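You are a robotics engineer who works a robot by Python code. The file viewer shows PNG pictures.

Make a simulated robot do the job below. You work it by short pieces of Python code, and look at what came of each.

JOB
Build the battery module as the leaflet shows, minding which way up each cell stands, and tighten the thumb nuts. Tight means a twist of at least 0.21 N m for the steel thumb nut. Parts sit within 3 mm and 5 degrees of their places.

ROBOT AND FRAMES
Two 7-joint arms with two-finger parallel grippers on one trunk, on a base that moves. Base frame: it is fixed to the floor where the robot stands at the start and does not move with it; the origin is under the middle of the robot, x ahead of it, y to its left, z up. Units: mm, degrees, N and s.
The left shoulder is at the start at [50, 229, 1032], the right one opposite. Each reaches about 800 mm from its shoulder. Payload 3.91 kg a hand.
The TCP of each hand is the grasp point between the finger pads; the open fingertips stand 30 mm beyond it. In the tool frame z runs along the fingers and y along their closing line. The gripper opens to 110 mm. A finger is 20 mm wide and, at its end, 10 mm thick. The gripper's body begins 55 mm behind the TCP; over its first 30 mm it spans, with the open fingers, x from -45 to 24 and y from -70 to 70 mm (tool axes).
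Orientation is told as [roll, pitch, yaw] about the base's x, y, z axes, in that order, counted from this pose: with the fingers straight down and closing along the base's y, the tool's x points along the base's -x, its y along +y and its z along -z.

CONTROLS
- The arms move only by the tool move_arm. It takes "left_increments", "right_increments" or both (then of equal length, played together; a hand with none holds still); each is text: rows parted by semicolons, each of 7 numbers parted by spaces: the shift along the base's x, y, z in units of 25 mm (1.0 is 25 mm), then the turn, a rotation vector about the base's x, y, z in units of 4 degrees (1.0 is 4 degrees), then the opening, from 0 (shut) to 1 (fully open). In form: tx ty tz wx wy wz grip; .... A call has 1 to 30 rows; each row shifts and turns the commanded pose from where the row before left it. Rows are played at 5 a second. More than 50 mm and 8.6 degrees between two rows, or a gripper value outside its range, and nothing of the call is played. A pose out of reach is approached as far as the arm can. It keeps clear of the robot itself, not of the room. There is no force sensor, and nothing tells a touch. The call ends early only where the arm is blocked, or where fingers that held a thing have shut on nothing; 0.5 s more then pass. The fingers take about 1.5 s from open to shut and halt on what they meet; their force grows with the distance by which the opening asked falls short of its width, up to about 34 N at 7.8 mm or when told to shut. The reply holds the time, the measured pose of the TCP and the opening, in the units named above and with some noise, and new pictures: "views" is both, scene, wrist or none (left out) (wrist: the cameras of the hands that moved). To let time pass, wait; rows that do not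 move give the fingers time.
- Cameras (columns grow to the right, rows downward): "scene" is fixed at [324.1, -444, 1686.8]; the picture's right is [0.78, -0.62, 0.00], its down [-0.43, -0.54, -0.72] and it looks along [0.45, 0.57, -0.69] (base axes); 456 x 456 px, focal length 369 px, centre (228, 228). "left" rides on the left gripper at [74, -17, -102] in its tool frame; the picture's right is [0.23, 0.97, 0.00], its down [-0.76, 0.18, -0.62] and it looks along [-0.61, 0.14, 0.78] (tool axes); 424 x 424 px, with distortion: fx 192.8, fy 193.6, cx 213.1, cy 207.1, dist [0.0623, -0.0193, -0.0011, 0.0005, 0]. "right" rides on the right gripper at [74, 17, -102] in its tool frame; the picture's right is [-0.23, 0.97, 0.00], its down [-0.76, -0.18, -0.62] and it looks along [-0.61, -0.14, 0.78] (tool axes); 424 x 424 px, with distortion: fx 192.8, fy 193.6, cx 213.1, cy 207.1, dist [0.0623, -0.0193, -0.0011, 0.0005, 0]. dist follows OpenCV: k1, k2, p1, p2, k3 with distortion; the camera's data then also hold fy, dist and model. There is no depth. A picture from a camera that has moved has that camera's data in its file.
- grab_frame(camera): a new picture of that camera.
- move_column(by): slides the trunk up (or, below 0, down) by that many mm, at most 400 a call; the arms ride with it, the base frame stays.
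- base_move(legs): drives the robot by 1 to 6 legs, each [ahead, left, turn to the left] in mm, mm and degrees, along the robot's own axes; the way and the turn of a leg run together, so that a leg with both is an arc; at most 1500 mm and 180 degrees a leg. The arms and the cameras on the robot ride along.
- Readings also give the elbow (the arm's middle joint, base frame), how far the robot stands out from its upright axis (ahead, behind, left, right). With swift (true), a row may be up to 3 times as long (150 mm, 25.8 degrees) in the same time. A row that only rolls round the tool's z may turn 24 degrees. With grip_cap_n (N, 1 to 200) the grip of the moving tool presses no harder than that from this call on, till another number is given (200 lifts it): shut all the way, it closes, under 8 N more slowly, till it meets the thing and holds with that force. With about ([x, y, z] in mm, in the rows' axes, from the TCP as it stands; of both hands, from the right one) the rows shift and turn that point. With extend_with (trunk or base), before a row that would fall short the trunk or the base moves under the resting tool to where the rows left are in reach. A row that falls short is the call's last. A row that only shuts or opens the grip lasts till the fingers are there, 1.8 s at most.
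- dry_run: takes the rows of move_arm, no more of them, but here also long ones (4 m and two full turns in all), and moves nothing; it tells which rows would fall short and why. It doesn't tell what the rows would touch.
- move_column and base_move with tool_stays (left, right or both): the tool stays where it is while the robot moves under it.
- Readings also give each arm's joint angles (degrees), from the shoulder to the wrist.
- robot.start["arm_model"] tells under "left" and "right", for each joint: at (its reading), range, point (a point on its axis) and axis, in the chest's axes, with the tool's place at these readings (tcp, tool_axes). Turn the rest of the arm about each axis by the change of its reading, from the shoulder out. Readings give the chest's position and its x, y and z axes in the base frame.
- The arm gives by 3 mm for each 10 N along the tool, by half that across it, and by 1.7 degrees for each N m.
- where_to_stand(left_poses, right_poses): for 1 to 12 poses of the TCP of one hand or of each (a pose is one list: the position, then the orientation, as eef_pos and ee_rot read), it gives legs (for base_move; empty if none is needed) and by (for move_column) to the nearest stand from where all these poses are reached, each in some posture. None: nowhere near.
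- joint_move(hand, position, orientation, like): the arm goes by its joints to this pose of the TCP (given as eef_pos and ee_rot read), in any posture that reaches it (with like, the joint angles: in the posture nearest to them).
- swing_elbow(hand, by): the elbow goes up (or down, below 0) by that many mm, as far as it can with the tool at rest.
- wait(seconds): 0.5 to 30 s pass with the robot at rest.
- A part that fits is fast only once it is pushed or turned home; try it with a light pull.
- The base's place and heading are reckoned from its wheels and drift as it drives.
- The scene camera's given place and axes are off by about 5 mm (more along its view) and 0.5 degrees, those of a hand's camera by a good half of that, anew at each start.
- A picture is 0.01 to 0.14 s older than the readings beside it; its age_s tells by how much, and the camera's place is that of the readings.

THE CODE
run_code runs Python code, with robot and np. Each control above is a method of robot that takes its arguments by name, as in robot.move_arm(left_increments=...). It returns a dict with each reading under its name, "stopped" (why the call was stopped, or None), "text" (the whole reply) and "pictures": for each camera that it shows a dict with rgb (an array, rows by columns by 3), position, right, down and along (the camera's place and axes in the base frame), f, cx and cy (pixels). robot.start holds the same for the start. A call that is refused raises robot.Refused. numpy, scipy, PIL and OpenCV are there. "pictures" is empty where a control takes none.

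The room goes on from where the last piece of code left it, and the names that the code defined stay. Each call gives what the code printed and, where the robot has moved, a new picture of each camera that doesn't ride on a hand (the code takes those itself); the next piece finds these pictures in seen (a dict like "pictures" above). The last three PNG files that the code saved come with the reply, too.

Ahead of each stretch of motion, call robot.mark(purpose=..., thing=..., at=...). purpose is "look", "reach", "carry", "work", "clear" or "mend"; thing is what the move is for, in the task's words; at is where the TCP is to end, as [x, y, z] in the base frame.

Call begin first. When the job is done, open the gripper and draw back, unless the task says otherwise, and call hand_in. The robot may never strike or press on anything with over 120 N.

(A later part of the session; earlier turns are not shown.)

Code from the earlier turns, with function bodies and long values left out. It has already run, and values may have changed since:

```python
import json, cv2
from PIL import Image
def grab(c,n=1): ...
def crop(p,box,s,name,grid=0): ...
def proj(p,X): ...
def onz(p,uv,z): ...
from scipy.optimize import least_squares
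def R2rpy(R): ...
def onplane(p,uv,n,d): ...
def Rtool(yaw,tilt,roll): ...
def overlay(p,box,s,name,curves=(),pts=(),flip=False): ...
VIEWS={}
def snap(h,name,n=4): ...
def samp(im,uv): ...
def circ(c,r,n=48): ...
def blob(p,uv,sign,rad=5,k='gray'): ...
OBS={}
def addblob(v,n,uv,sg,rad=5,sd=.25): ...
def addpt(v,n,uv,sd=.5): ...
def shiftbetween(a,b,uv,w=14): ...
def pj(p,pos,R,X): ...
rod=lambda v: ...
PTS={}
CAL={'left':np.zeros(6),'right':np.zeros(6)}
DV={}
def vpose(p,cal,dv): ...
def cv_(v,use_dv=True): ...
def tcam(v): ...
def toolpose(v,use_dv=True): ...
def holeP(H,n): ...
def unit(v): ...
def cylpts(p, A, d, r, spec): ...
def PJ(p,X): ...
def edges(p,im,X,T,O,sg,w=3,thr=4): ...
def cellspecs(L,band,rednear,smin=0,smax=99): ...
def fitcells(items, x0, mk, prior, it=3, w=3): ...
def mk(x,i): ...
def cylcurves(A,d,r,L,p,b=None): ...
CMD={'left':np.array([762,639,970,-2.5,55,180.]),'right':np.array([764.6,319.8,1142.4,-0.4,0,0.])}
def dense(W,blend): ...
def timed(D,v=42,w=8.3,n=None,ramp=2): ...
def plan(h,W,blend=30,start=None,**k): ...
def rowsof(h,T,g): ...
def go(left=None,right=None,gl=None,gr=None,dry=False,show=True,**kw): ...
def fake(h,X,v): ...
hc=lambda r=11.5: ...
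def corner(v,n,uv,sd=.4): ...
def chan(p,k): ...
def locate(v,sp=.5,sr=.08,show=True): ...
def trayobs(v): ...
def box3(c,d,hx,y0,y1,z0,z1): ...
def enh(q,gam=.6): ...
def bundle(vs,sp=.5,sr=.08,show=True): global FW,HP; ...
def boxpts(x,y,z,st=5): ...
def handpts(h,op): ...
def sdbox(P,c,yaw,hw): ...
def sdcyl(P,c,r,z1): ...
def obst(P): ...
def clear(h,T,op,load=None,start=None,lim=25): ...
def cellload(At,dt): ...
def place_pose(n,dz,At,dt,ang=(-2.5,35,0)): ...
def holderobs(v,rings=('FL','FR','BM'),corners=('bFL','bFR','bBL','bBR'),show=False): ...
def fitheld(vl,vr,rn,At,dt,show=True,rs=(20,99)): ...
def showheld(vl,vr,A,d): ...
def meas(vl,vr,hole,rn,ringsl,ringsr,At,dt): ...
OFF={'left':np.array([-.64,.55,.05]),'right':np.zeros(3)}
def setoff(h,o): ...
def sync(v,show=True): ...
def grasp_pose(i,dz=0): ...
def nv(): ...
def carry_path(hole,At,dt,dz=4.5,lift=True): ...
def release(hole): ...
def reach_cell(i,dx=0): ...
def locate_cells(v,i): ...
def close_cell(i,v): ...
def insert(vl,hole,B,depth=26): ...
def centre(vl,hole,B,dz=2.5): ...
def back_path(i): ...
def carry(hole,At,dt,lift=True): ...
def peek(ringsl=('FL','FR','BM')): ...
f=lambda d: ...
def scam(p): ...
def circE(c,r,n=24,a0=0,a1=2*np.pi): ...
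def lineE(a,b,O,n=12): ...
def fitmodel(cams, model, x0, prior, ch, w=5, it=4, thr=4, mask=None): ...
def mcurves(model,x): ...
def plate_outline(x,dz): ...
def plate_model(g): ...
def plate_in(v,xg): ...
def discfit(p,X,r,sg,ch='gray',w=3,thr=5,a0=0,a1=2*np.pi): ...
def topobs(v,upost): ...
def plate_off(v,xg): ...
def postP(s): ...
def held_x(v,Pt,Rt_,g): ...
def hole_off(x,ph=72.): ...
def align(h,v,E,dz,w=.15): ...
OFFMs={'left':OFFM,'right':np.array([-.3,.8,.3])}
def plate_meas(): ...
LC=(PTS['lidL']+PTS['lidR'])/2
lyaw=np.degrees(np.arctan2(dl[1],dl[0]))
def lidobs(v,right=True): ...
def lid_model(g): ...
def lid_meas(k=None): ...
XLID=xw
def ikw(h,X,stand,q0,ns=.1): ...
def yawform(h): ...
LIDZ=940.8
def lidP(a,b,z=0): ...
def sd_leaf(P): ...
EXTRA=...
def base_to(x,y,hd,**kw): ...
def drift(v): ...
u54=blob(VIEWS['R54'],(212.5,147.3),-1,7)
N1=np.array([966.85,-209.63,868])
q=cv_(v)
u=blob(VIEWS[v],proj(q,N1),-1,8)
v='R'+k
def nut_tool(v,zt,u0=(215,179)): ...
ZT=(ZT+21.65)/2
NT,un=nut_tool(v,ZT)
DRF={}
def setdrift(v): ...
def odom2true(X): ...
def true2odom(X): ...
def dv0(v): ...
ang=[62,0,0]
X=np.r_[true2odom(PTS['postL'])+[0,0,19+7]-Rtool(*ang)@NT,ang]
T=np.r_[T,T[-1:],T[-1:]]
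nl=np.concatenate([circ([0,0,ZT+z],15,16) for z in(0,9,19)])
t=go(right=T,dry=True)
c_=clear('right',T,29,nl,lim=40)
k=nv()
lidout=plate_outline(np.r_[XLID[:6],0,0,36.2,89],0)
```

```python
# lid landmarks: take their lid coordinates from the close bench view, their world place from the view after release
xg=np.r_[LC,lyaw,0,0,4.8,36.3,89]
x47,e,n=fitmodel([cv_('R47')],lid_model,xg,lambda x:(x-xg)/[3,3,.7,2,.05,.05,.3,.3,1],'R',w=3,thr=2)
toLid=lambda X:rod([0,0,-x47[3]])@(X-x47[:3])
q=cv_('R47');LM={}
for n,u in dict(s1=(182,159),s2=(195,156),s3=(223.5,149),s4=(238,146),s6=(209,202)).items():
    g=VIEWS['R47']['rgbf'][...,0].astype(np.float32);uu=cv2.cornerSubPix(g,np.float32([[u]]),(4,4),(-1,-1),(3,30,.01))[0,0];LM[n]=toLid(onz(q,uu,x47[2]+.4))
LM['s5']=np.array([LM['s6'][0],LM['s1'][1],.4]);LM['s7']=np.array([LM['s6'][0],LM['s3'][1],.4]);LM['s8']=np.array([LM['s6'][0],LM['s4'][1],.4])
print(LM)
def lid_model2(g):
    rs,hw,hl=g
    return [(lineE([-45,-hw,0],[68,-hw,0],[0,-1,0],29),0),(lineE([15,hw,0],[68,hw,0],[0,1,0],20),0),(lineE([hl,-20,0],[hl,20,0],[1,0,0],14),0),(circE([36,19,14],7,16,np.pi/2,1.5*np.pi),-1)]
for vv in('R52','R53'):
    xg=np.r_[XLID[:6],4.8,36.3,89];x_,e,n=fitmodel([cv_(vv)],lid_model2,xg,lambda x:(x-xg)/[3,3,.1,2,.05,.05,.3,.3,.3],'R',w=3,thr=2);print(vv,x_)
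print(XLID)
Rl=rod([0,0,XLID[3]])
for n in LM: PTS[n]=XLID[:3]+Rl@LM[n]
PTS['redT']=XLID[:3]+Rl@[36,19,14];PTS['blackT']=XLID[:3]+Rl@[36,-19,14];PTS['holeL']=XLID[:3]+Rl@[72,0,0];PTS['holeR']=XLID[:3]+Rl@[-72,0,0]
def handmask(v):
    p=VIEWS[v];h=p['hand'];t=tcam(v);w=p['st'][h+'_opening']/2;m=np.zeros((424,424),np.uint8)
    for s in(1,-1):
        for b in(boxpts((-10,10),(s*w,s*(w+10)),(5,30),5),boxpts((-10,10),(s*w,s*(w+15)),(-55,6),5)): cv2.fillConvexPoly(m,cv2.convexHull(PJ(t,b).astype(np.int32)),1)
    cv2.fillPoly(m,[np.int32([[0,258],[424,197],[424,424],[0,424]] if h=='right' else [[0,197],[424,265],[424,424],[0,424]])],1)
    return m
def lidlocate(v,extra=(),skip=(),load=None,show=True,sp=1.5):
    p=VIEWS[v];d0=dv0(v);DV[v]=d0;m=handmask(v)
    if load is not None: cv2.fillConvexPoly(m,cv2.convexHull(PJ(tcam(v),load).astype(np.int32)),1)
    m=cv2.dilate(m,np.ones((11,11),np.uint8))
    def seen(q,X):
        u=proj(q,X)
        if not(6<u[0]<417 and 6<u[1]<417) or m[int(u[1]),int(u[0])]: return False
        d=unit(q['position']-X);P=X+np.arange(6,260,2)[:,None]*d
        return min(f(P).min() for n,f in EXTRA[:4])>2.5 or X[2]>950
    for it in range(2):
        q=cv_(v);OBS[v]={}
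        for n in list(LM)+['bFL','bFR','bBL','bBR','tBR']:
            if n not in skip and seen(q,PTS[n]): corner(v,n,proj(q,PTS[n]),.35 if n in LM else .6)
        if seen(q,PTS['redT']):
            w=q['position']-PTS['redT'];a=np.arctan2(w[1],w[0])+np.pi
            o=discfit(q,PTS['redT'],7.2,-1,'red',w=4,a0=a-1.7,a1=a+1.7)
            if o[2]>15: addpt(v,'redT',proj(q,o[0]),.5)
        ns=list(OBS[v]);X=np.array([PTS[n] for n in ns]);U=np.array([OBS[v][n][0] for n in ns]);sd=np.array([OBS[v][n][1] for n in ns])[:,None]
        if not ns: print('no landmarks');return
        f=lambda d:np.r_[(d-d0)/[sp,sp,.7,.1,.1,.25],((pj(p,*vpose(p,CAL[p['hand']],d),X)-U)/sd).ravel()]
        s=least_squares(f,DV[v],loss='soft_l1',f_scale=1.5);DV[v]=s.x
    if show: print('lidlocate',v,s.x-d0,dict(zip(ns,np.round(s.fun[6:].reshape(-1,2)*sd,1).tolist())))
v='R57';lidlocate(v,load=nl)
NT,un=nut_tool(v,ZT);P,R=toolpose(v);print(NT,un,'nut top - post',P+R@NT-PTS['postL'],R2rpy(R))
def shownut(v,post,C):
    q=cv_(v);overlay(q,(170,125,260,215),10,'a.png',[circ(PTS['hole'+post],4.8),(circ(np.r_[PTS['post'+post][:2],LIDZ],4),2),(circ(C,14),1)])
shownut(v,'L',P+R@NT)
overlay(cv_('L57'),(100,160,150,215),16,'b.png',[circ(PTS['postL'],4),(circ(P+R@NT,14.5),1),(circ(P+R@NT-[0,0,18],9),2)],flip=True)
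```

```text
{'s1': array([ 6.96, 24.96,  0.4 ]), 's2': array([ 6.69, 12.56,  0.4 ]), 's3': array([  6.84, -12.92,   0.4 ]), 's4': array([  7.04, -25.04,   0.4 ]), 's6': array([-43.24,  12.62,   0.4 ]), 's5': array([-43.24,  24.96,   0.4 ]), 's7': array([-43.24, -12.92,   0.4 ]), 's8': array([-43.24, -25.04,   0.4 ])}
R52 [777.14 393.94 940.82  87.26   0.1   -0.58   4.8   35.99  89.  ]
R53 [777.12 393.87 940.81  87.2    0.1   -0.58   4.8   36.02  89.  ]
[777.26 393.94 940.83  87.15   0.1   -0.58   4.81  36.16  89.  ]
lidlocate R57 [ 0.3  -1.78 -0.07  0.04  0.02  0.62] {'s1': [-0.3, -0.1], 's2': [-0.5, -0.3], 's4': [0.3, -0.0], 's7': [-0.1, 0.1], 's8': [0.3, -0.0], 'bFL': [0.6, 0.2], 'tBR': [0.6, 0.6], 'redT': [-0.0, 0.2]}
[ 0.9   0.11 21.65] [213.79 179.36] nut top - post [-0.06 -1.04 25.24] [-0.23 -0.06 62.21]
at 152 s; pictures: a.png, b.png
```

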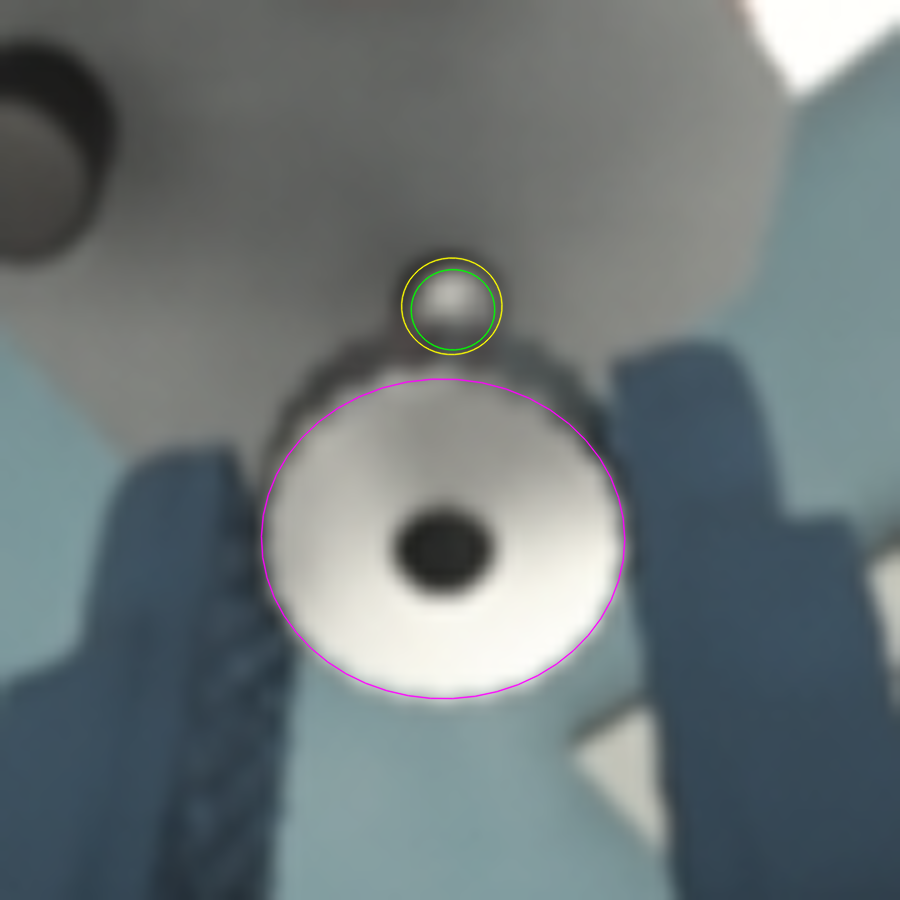

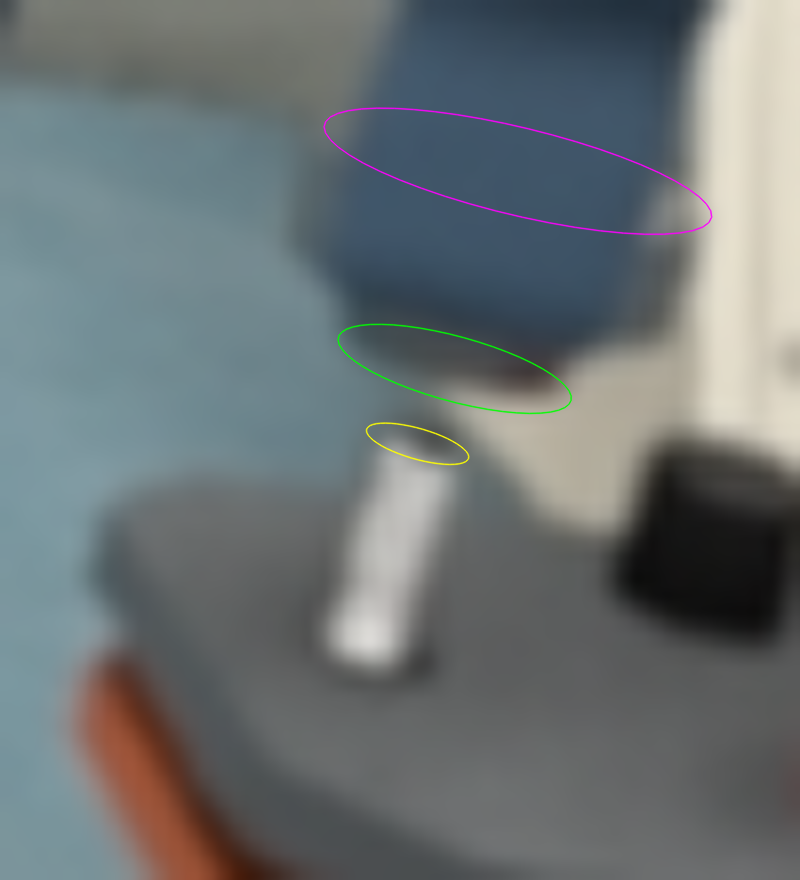

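```python
NH=16.;setdrift('R57');DRF['yaw']=0.
OFF['right']=np.zeros(3);CMD['right'][:3]=toolpose('R57')[0]
def nutmeas(post,held=True,show=True,lbox=None):
    k=nv();v='R'+k;snap('right',v,2);snap('left','L'+k,2);DV['L'+k]=DV[LREF].copy()
    lidlocate(v,load=nl,show=show);P,R=toolpose(v)
    nt,u=nut_tool(v,ZT,un);C=P+R@nt;e=C-[0,0,NH]-PTS['post'+post]
    print(v,'nut in tool',nt,'bottom-post',e,'tool-cmd',P-CMD['right'][:3],R2rpy(R))
    shownut(v,post,C);q=cv_('L'+k);uu=proj(q,PTS['post'+post]).astype(int);x0,y0=np.clip(uu-[28,25],0,360)
    overlay(q,(x0,y0,x0+56,y0+50),14,'b.png',[circ(PTS['post'+post],4),(circ(C-[0,0,NH],9),2)],flip=True)
    return v,e
LREF='L57'
X=CMD['right']+[0,.8,-7,0,0,0]
go(right=plan('right',[X],n=3));v,e=nutmeas('L')
```

```text
t 152.7 stopped None
right [781.4, 467.1, 1002.8] [-0.1, -0.1, 61.9] 28.2 [90.8, -3.6, -97.0, 66.9, -86.7, 83.9, -152.4] [759.3, 168.1, 1224.1]
lidlocate R58 [-0.4  -0.74 -0.83  0.07  0.04  0.14] {'s1': [-0.4, -0.2], 's2': [-0.4, -0.0], 's4': [0.2, -0.2], 's7': [0.1, 0.0], 's8': [0.3, -0.0], 'bFL': [0.4, 0.3], 'tBR': [0.4, 0.5], 'redT': [-0.1, 0.2]}
R58 nut in tool [ 0.89  0.12 21.65] bottom-post [-1.5   0.39  3.11] tool-cmd [-1.4   0.61  0.87] [-0.16 -0.02 62.16]
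at 153 s; pictures: scene, a.png, b.png
```

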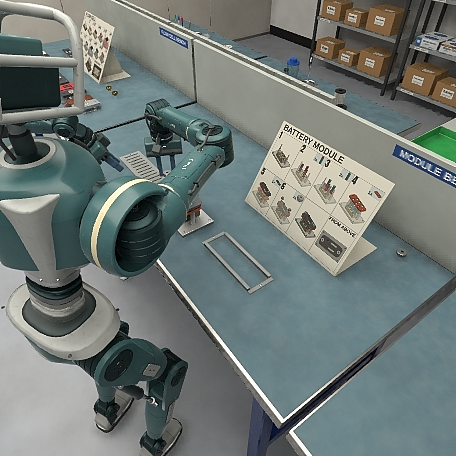

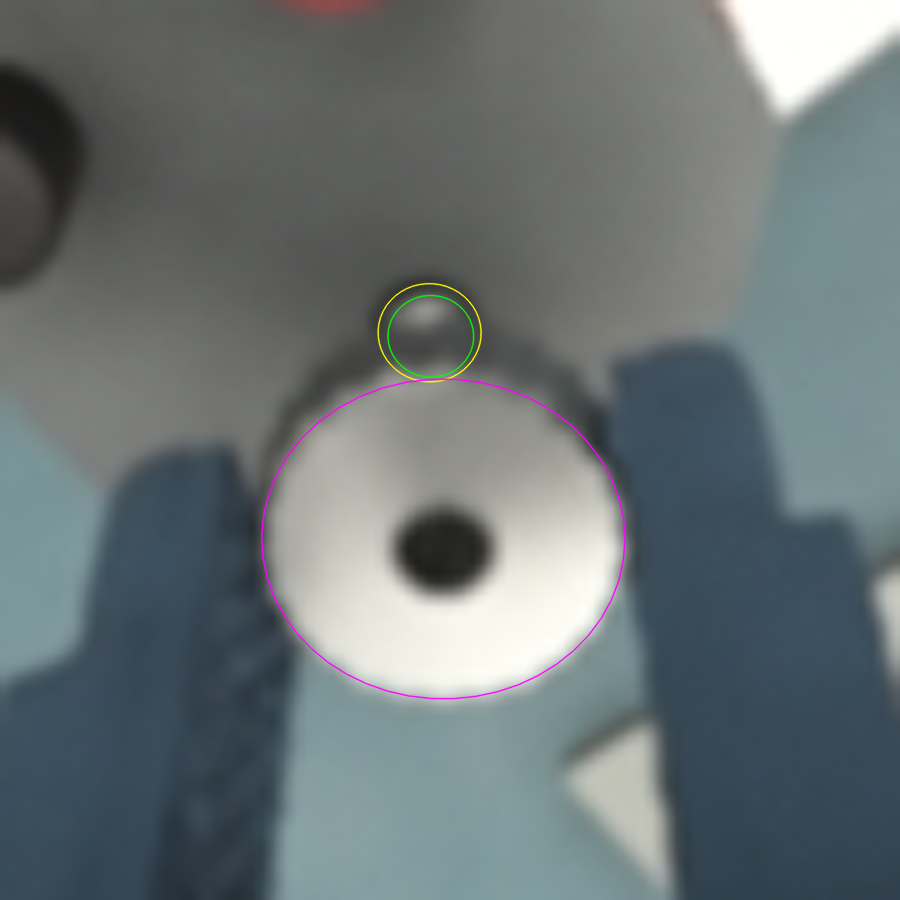

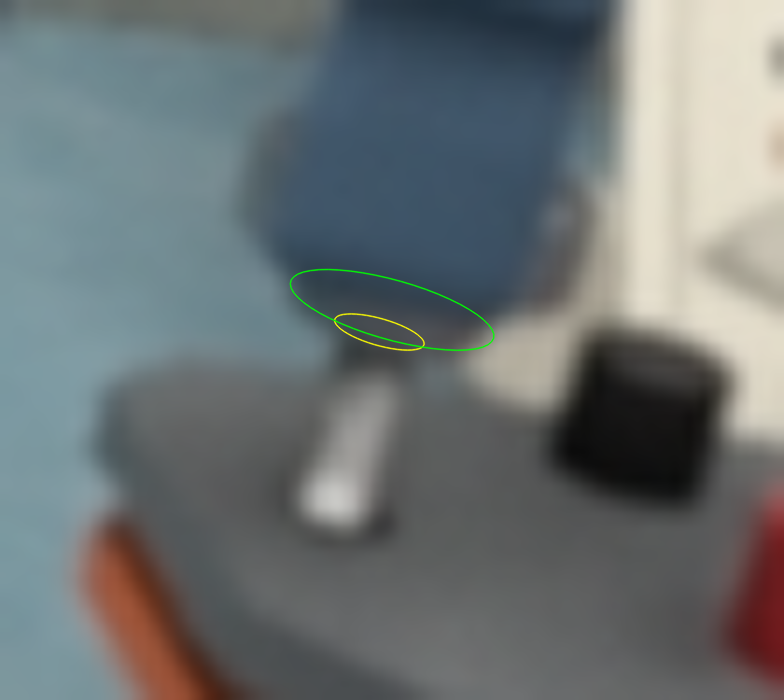

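```python
X=CMD['right']+[1.1,-.45,0,0,0,0]
go(right=[X+[0,0,-z,0,0,0] for z in(0,1,2.5,4.5,6.5)]);v,e=nutmeas('L')
```

```text
t 154.0 stopped None
right [781.0, 463.8, 995.4] [-0.1, -0.1, 61.9] 28.2 [90.1, -3.4, -97.4, 67.0, -87.1, 83.3, -152.4] [759.8, 164.8, 1218.3]
lidlocate R59 [0.77 0.4  0.02 0.09 0.   0.25] {'s1': [-0.3, -0.1], 's2': [-0.4, -0.2], 's4': [0.2, 0.0], 's7': [-0.0, -0.0], 's8': [0.3, 0.1], 'bFL': [0.4, 0.5], 'tBR': [0.5, 0.7], 'redT': [0.1, 0.2]}
R59 nut in tool [ 1.17  0.13 21.65] bottom-post [-1.29 -1.13 -3.91] tool-cmd [-2.16 -0.21  0.35] [-0.17 -0.04 62.23]
at 154 s; pictures: scene, a.png, b.png
```

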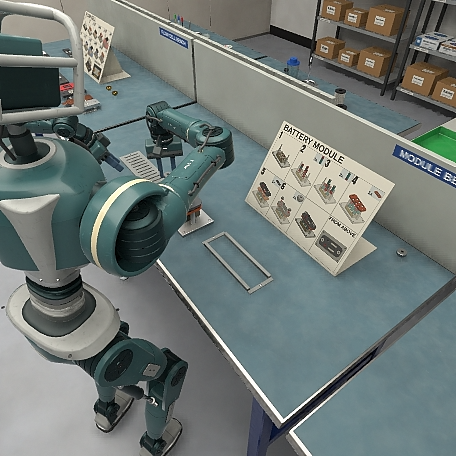

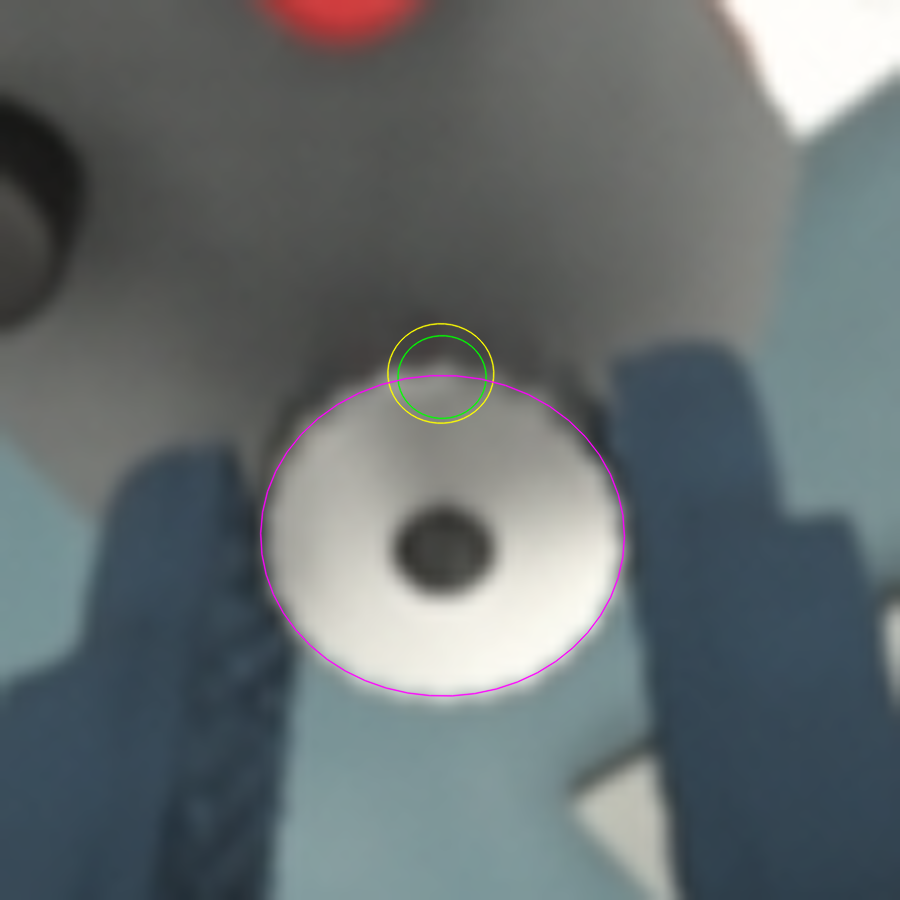

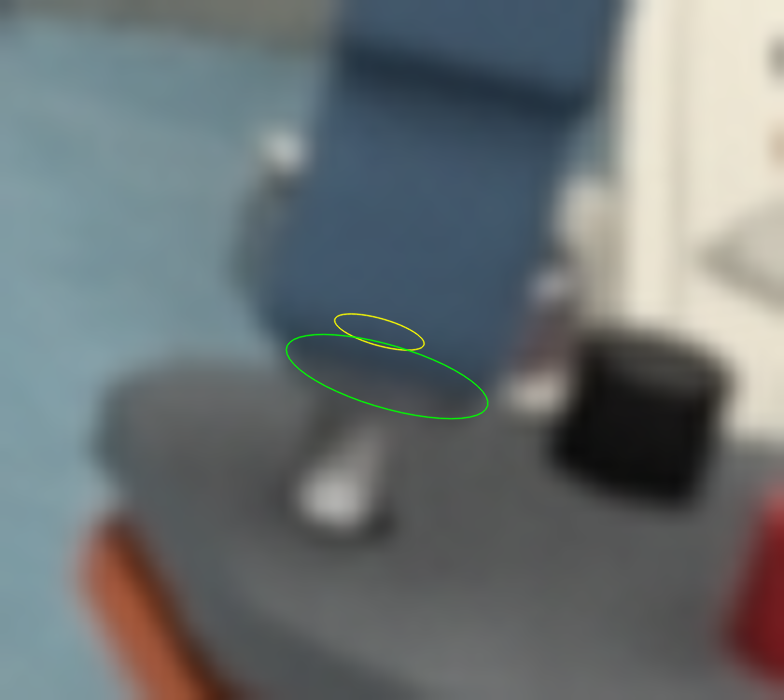

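```python
X=CMD['right']+[0,.2,0,0,0,0]
go(right=[X+[0,0,-z,0,0,0] for z in(1.5,3.5,5)]);v,e=nutmeas('L')
```

```text
t 154.8 stopped None
right [782.7, 464.9, 992.6] [-0.1, 0.0, 61.9] 28.2 [89.8, -3.7, -97.7, 66.5, -87.3, 83.0, -152.7] [757.4, 170.3, 1217.5]
lidlocate R60 [-0.29  0.    0.96  0.06 -0.    0.3 ] {'s1': [-0.1, -0.2], 's2': [-0.3, -0.2], 's4': [0.2, 0.0], 's7': [-0.3, 0.2], 's8': [0.2, -0.1], 'bFL': [0.4, 0.5], 'tBR': [0.5, 0.8], 'redT': [0.2, 0.4]}
R60 nut in tool [ 0.77  0.08 21.65] bottom-post [-0.32 -0.06 -8.14] tool-cmd [-1.4   0.34  1.12] [-0.16  0.02 62.26]
at 155 s; pictures: scene, a.png, b.png
```

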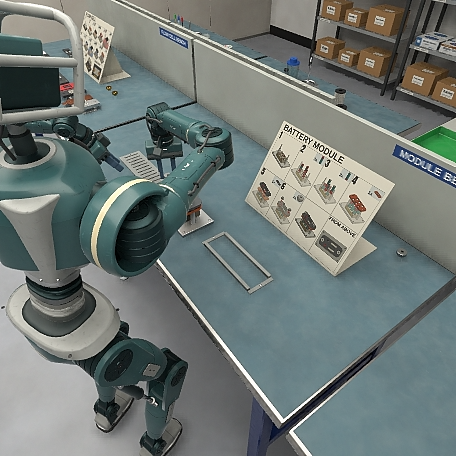

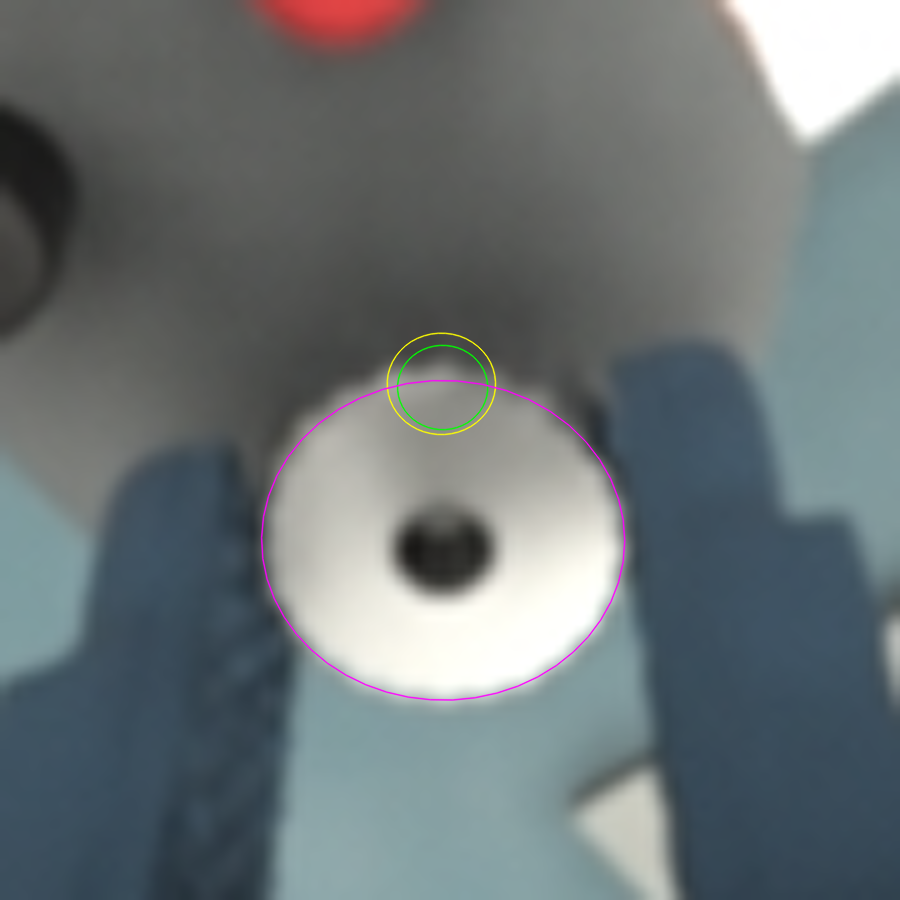

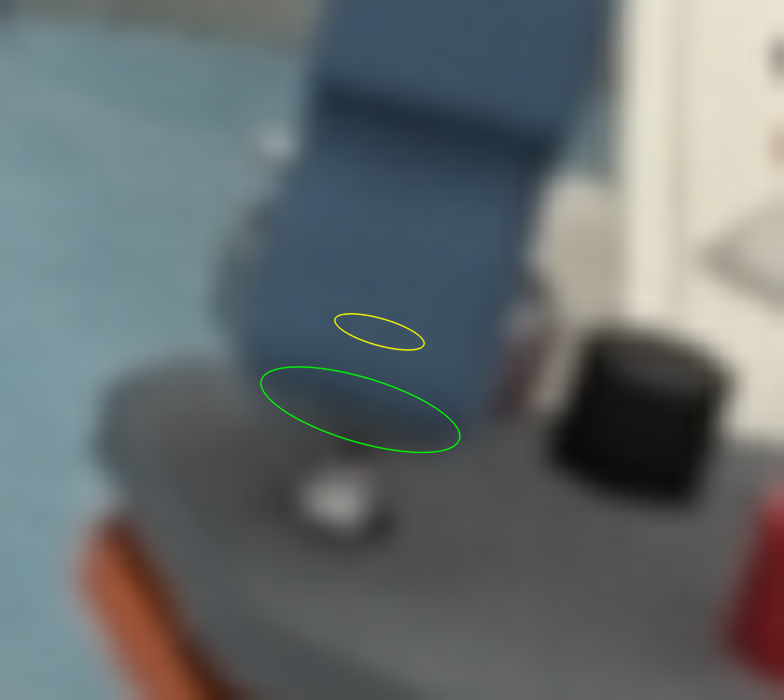

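```python
X=CMD['right'].copy()
go(right=[X+[0,0,-z,0,0,0] for z in(1.5,3.5,5)]);v,e=nutmeas('L')
```

```text
t 155.6 stopped None
right [781.5, 466.0, 986.8] [-0.2, -0.2, 61.9] 28.3 [89.3, -3.5, -98.0, 66.9, -87.8, 82.4, -152.4] [759.8, 167.4, 1214.1]
lidlocate R61 [-0.04  0.14  0.24  0.06  0.01  0.23] {'s1': [-0.2, -0.1], 's2': [-0.3, -0.3], 's4': [0.3, -0.1], 's7': [-0.1, 0.1], 's8': [0.2, -0.1], 'bFL': [0.3, 0.3], 'tBR': [0.5, 0.6], 'redT': [0.1, 0.5]}
R61 nut in tool [ 0.48  0.05 21.65] bottom-post [ -0.29  -0.46 -13.44] tool-cmd [-1.6  -0.37  0.82] [-0.23 -0.21 62.2 ]
at 156 s; pictures: scene, a.png, b.png
```

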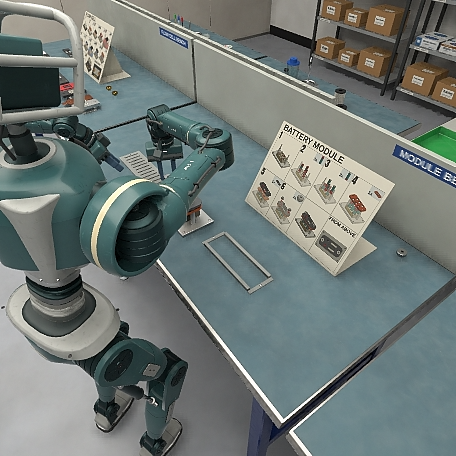

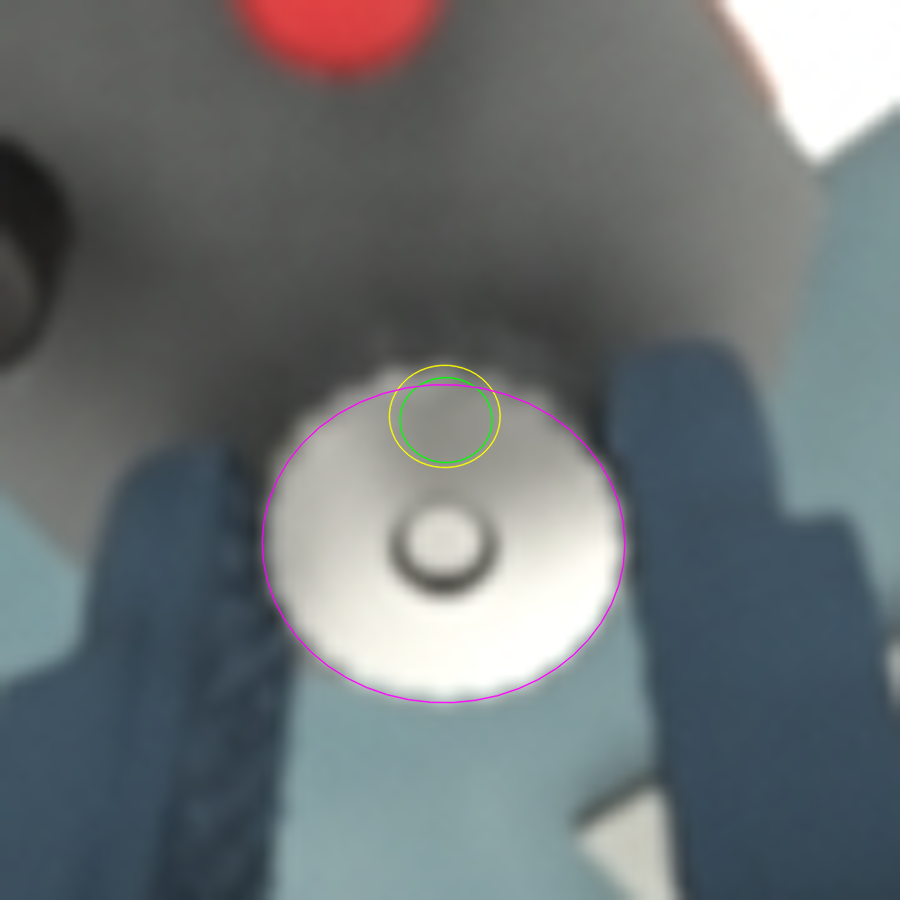

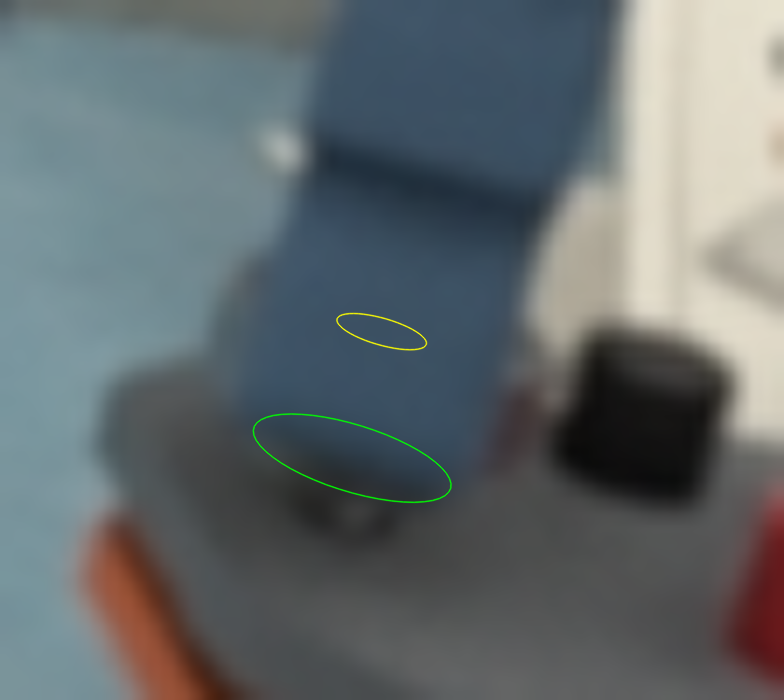

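```python
import inspect
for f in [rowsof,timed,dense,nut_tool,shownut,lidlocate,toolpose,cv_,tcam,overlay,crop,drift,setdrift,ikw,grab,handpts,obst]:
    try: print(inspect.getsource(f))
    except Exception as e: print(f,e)
v,e=nutmeas('L')
print(OFF)
```

```text
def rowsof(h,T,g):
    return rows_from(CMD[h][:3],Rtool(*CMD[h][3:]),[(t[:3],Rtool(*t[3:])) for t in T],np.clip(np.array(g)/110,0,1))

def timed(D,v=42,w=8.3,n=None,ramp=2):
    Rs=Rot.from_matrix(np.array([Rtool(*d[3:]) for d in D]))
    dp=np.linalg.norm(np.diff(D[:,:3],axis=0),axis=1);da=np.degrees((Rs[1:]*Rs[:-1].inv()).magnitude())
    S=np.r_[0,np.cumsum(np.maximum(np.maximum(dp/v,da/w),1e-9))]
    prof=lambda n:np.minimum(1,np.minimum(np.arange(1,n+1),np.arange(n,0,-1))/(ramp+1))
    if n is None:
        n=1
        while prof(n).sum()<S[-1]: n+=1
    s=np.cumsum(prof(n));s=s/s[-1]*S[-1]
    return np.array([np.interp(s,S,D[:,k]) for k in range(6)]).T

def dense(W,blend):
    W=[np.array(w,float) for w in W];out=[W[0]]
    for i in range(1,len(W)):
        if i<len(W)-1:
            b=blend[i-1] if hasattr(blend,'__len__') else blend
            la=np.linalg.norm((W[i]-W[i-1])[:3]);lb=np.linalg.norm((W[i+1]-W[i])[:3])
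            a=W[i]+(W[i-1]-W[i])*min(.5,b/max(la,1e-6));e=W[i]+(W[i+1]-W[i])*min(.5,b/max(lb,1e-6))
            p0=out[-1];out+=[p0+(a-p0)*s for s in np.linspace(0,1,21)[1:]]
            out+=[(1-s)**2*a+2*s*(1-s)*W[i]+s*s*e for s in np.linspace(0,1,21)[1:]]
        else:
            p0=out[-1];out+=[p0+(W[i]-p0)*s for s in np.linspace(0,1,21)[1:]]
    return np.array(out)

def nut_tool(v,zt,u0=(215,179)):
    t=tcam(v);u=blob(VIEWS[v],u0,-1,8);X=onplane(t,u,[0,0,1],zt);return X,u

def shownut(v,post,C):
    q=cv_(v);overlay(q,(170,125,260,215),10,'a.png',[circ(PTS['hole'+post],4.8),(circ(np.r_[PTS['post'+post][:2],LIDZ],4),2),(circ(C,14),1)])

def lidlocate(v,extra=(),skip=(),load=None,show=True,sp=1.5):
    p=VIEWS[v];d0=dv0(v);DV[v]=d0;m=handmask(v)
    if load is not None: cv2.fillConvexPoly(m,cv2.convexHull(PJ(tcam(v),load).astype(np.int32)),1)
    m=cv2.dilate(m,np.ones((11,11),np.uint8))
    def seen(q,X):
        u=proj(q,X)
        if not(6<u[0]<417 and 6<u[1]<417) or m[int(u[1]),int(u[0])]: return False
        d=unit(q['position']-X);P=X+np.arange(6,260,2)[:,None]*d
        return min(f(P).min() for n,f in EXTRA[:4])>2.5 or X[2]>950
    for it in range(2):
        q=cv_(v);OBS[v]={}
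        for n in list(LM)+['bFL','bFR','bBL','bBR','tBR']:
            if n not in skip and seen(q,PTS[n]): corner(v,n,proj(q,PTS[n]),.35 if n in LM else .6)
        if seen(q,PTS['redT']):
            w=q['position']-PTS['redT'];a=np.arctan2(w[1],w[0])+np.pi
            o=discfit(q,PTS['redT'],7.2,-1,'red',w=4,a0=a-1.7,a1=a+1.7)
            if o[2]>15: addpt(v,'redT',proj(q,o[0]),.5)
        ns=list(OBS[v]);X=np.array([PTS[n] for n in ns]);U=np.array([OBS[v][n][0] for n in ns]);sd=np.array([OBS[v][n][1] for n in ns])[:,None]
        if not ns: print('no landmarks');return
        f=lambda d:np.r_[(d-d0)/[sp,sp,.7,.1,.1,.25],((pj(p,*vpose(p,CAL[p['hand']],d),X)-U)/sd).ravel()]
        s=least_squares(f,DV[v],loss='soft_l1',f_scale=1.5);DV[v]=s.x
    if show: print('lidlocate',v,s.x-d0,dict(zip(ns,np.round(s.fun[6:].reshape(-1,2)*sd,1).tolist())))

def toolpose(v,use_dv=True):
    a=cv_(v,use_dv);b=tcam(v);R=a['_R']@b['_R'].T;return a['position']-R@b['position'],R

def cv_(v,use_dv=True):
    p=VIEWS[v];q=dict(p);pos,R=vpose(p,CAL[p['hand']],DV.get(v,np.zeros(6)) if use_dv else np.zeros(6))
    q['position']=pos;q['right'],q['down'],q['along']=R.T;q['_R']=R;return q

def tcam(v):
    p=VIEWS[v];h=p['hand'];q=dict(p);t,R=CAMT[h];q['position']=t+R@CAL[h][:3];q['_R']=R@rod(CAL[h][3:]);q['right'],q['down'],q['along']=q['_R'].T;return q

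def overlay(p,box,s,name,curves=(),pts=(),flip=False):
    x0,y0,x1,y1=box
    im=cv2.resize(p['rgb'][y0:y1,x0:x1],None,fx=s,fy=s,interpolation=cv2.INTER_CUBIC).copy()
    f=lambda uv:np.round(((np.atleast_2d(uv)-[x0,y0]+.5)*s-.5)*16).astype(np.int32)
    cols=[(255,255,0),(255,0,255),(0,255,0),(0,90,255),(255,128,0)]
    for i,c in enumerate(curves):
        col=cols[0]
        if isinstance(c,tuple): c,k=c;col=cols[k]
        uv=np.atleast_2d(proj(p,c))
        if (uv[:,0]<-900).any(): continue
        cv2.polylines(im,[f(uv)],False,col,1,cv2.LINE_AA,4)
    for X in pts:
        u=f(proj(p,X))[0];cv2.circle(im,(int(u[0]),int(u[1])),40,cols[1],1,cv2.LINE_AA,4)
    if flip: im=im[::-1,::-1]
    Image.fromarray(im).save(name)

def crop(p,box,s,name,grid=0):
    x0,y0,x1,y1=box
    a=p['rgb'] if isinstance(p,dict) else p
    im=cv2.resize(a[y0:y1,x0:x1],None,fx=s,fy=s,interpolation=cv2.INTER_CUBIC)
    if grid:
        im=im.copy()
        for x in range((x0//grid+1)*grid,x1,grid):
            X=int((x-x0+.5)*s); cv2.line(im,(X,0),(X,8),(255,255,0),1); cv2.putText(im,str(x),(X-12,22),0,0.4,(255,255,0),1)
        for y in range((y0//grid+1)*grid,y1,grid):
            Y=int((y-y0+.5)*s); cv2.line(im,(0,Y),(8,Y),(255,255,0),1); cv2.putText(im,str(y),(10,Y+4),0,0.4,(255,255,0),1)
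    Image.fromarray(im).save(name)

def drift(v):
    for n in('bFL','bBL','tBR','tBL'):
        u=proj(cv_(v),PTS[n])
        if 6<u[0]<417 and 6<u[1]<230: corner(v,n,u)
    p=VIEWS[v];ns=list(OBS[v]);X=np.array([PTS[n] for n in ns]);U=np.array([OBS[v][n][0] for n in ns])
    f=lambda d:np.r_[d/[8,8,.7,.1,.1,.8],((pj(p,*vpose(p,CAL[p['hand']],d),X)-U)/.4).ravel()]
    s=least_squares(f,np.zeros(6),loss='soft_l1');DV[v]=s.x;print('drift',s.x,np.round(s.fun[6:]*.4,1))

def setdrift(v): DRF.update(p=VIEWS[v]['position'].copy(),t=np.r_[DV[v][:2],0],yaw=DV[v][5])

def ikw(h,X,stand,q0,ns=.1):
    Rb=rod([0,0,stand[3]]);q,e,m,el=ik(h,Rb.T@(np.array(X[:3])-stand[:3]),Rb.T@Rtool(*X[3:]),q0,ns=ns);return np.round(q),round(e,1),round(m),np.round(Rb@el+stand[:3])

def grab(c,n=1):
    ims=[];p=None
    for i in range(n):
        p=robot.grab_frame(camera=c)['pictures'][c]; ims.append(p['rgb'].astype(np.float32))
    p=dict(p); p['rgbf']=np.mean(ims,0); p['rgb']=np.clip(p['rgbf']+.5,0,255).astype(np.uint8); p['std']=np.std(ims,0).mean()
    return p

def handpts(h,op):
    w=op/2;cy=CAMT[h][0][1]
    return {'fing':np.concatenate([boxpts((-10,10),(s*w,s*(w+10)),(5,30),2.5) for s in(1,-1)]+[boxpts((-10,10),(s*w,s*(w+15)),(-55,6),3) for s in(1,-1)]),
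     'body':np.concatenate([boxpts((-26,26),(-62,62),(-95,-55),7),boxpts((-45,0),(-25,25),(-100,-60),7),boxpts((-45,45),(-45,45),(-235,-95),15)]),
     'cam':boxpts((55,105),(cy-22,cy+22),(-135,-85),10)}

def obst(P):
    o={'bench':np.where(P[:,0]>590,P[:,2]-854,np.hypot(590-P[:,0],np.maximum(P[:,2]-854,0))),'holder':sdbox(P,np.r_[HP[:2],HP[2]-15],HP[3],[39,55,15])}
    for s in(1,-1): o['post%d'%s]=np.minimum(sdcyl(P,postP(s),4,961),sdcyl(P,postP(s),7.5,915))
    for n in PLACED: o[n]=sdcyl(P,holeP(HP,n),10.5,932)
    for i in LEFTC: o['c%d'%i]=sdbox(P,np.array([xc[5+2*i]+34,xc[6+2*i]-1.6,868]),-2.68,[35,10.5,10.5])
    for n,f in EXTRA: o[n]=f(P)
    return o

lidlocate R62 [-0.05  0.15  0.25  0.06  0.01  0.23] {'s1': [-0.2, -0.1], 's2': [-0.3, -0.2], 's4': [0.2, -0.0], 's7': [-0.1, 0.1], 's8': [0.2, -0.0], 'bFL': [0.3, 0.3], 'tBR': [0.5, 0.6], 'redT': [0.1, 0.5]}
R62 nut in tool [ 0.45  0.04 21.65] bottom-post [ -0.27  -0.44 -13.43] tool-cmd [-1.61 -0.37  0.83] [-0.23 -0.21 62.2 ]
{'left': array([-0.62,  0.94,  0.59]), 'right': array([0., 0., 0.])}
at 156 s; pictures: a.png, b.png
```

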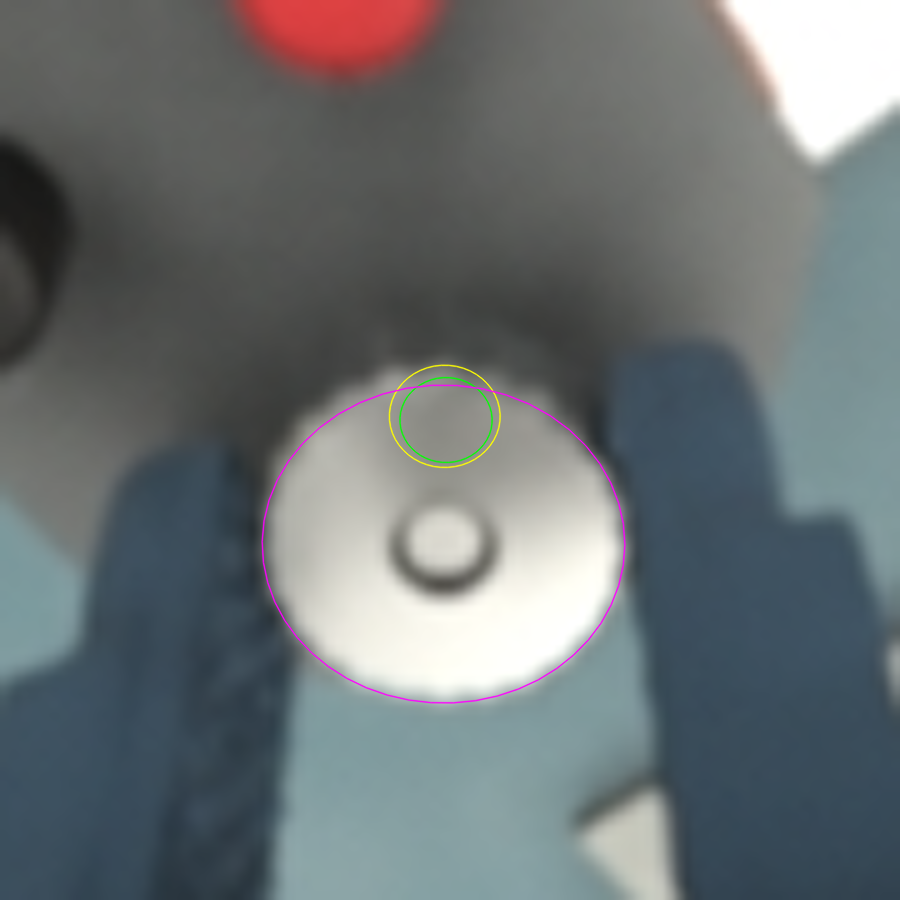

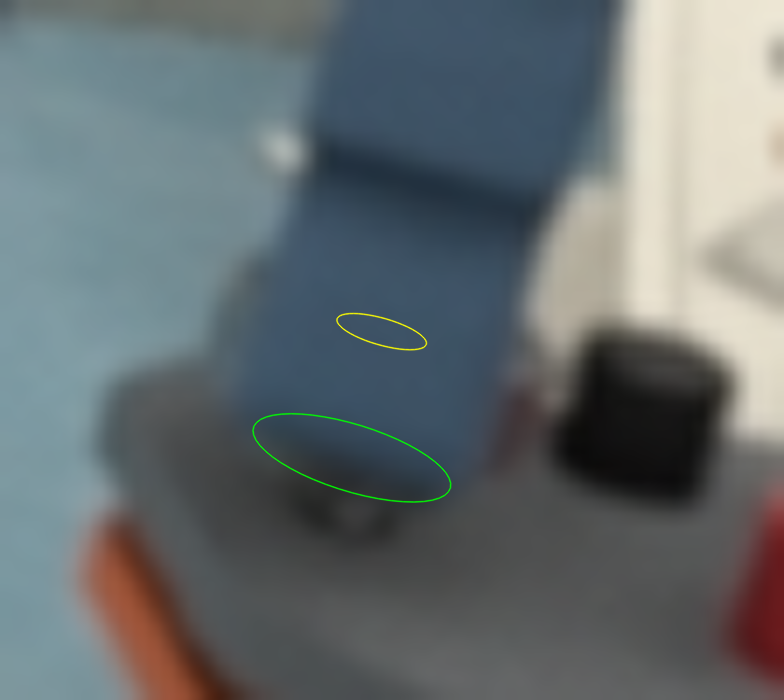

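```python
X=CMD['right'].copy()
T=[X+[0,0,-7,-a,0,0] for a in range(0,321,10)]
print(clear('right',T,29,lim=15));print(clear('right',T,35,lim=15))
X[2]-=3
robot.mark(purpose='work',thing='thumb nut',at=[float(a) for a in X[:3]])
go(right=[X+[0,0,1.5,0,0,0],X,X])
v,e=nutmeas('L')
```

```text
{('fing', 'post1'): (8.9, 16.7), ('fing', 'lid'): (7.0, 33.0), ('fing', 'black'): (6.3, 2.7), ('fing', 'red'): (7.8, 8.3)}
{('fing', 'post1'): (11.9, 16.7), ('fing', 'lid'): (7.0, 33.0), ('fing', 'black'): (3.5, 3.0), ('fing', 'red'): (5.0, 8.3)}
t 156.2 stopped None
right [781.5, 466.0, 986.8] [-0.2, -0.2, 61.9] 28.2 [89.2, -3.6, -98.0, 66.8, -87.9, 82.4, -152.4] [758.0, 169.7, 1216.7]
lidlocate R63 [-0.08  0.17  0.35  0.06  0.01  0.22] {'s1': [-0.2, -0.1], 's2': [-0.3, -0.2], 's4': [0.3, 0.0], 's7': [-0.0, 0.0], 's8': [0.1, -0.1], 'bFL': [0.4, 0.3], 'tBR': [0.5, 0.6], 'redT': [0.1, 0.5]}
R63 nut in tool [ 0.52 -0.04 21.65] bottom-post [ -0.28  -0.51 -13.35] tool-cmd [-1.68 -0.34  3.91] [-0.3  -0.26 62.19]
at 156 s; pictures: scene, a.png, b.png
```

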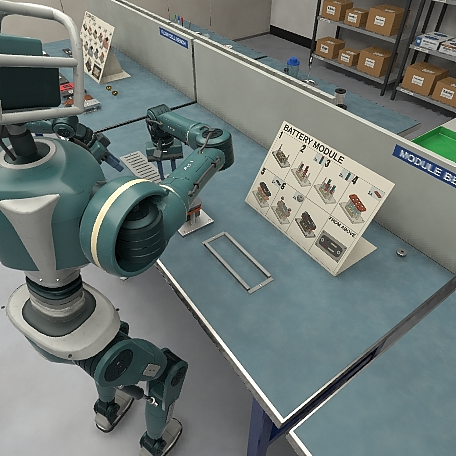

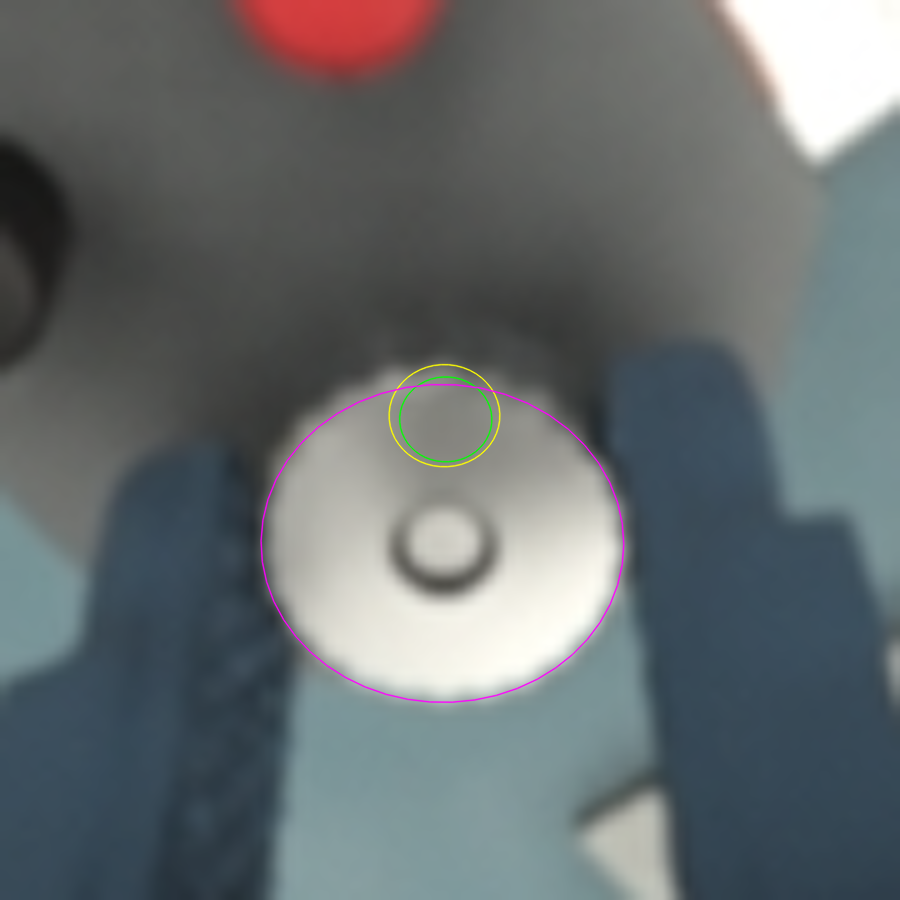

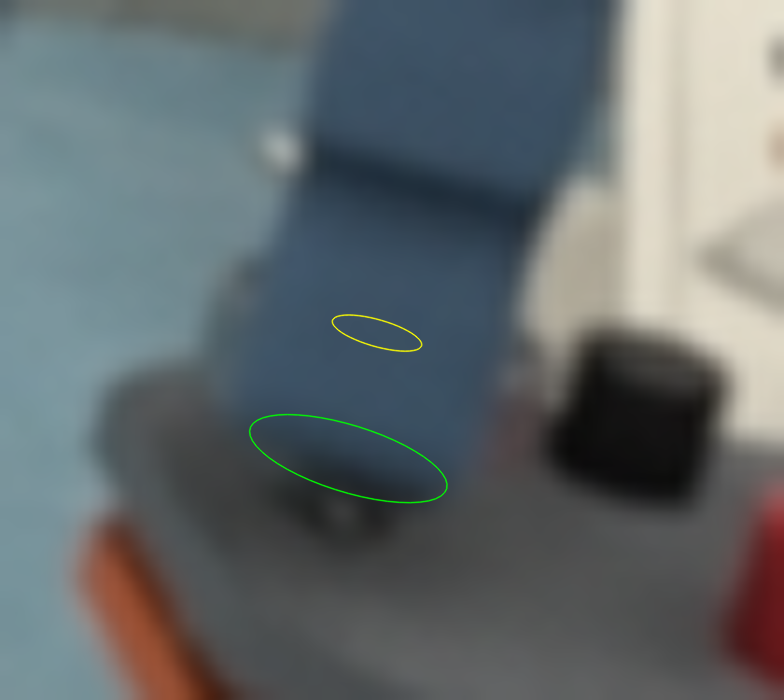

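```python
def reads(h='right',n=6):
    P=[];R=[]
    for i in range(n):
        r=robot.grab_frame(camera=h)
        if h+'_eef_pos' not in r: return None
        P.append(r[h+'_eef_pos']);R.append(r[h+'_ee_rot'])
    return np.mean(P,0),np.mean(R,0),np.std(P,0),np.std(R,0)
print(reads())
def turnrows(total,first=(0,0,0),step=23.5):
    X=CMD['right'].copy();s=np.sign(total);a=abs(total);T=[]
    X[:3]+=first;X[3]+=s*min(8,a);T.append(X.copy());a-=min(8,a)
    last=min(8,a);a-=last;n=int(np.ceil(a/step))
    for i in range(n): X[3]+=s*a/n;T.append(X.copy())
    X[3]+=s*last;T.append(X.copy())
    return T
robot.mark(purpose='work',thing='thumb nut',at=[781.5,466.2,984.0])
try:
    go(right=turnrows(-157,(-0.7,-0.2,0.5)))
except robot.Refused as ex: print('refused',ex)
print(CMD['right'],reads())
k=nv();snap('right','R'+k,2);snap('left','L'+k,2);print(k)
crop(VIEWS['R'+k],(0,0,424,424),2,'a.png');Image.fromarray(cv2.resize(VIEWS['L'+k]['rgb'][::-1,::-1],None,fx=2,fy=2,interpolation=cv2.INTER_CUBIC)).save('b.png')
```

```text
None
t 158.2 stopped None
right [781.6, 464.4, 986.0] [-0.1, 0.1, -94.8] 28.2 [90.8, -3.8, -100.6, 66.6, -84.9, 80.6, 3.9] [761.1, 168.0, 1222.8]
[781.73 466.25 982.27 -95.     0.     0.  ] None
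64
at 158 s; pictures: scene, a.png, b.png
```

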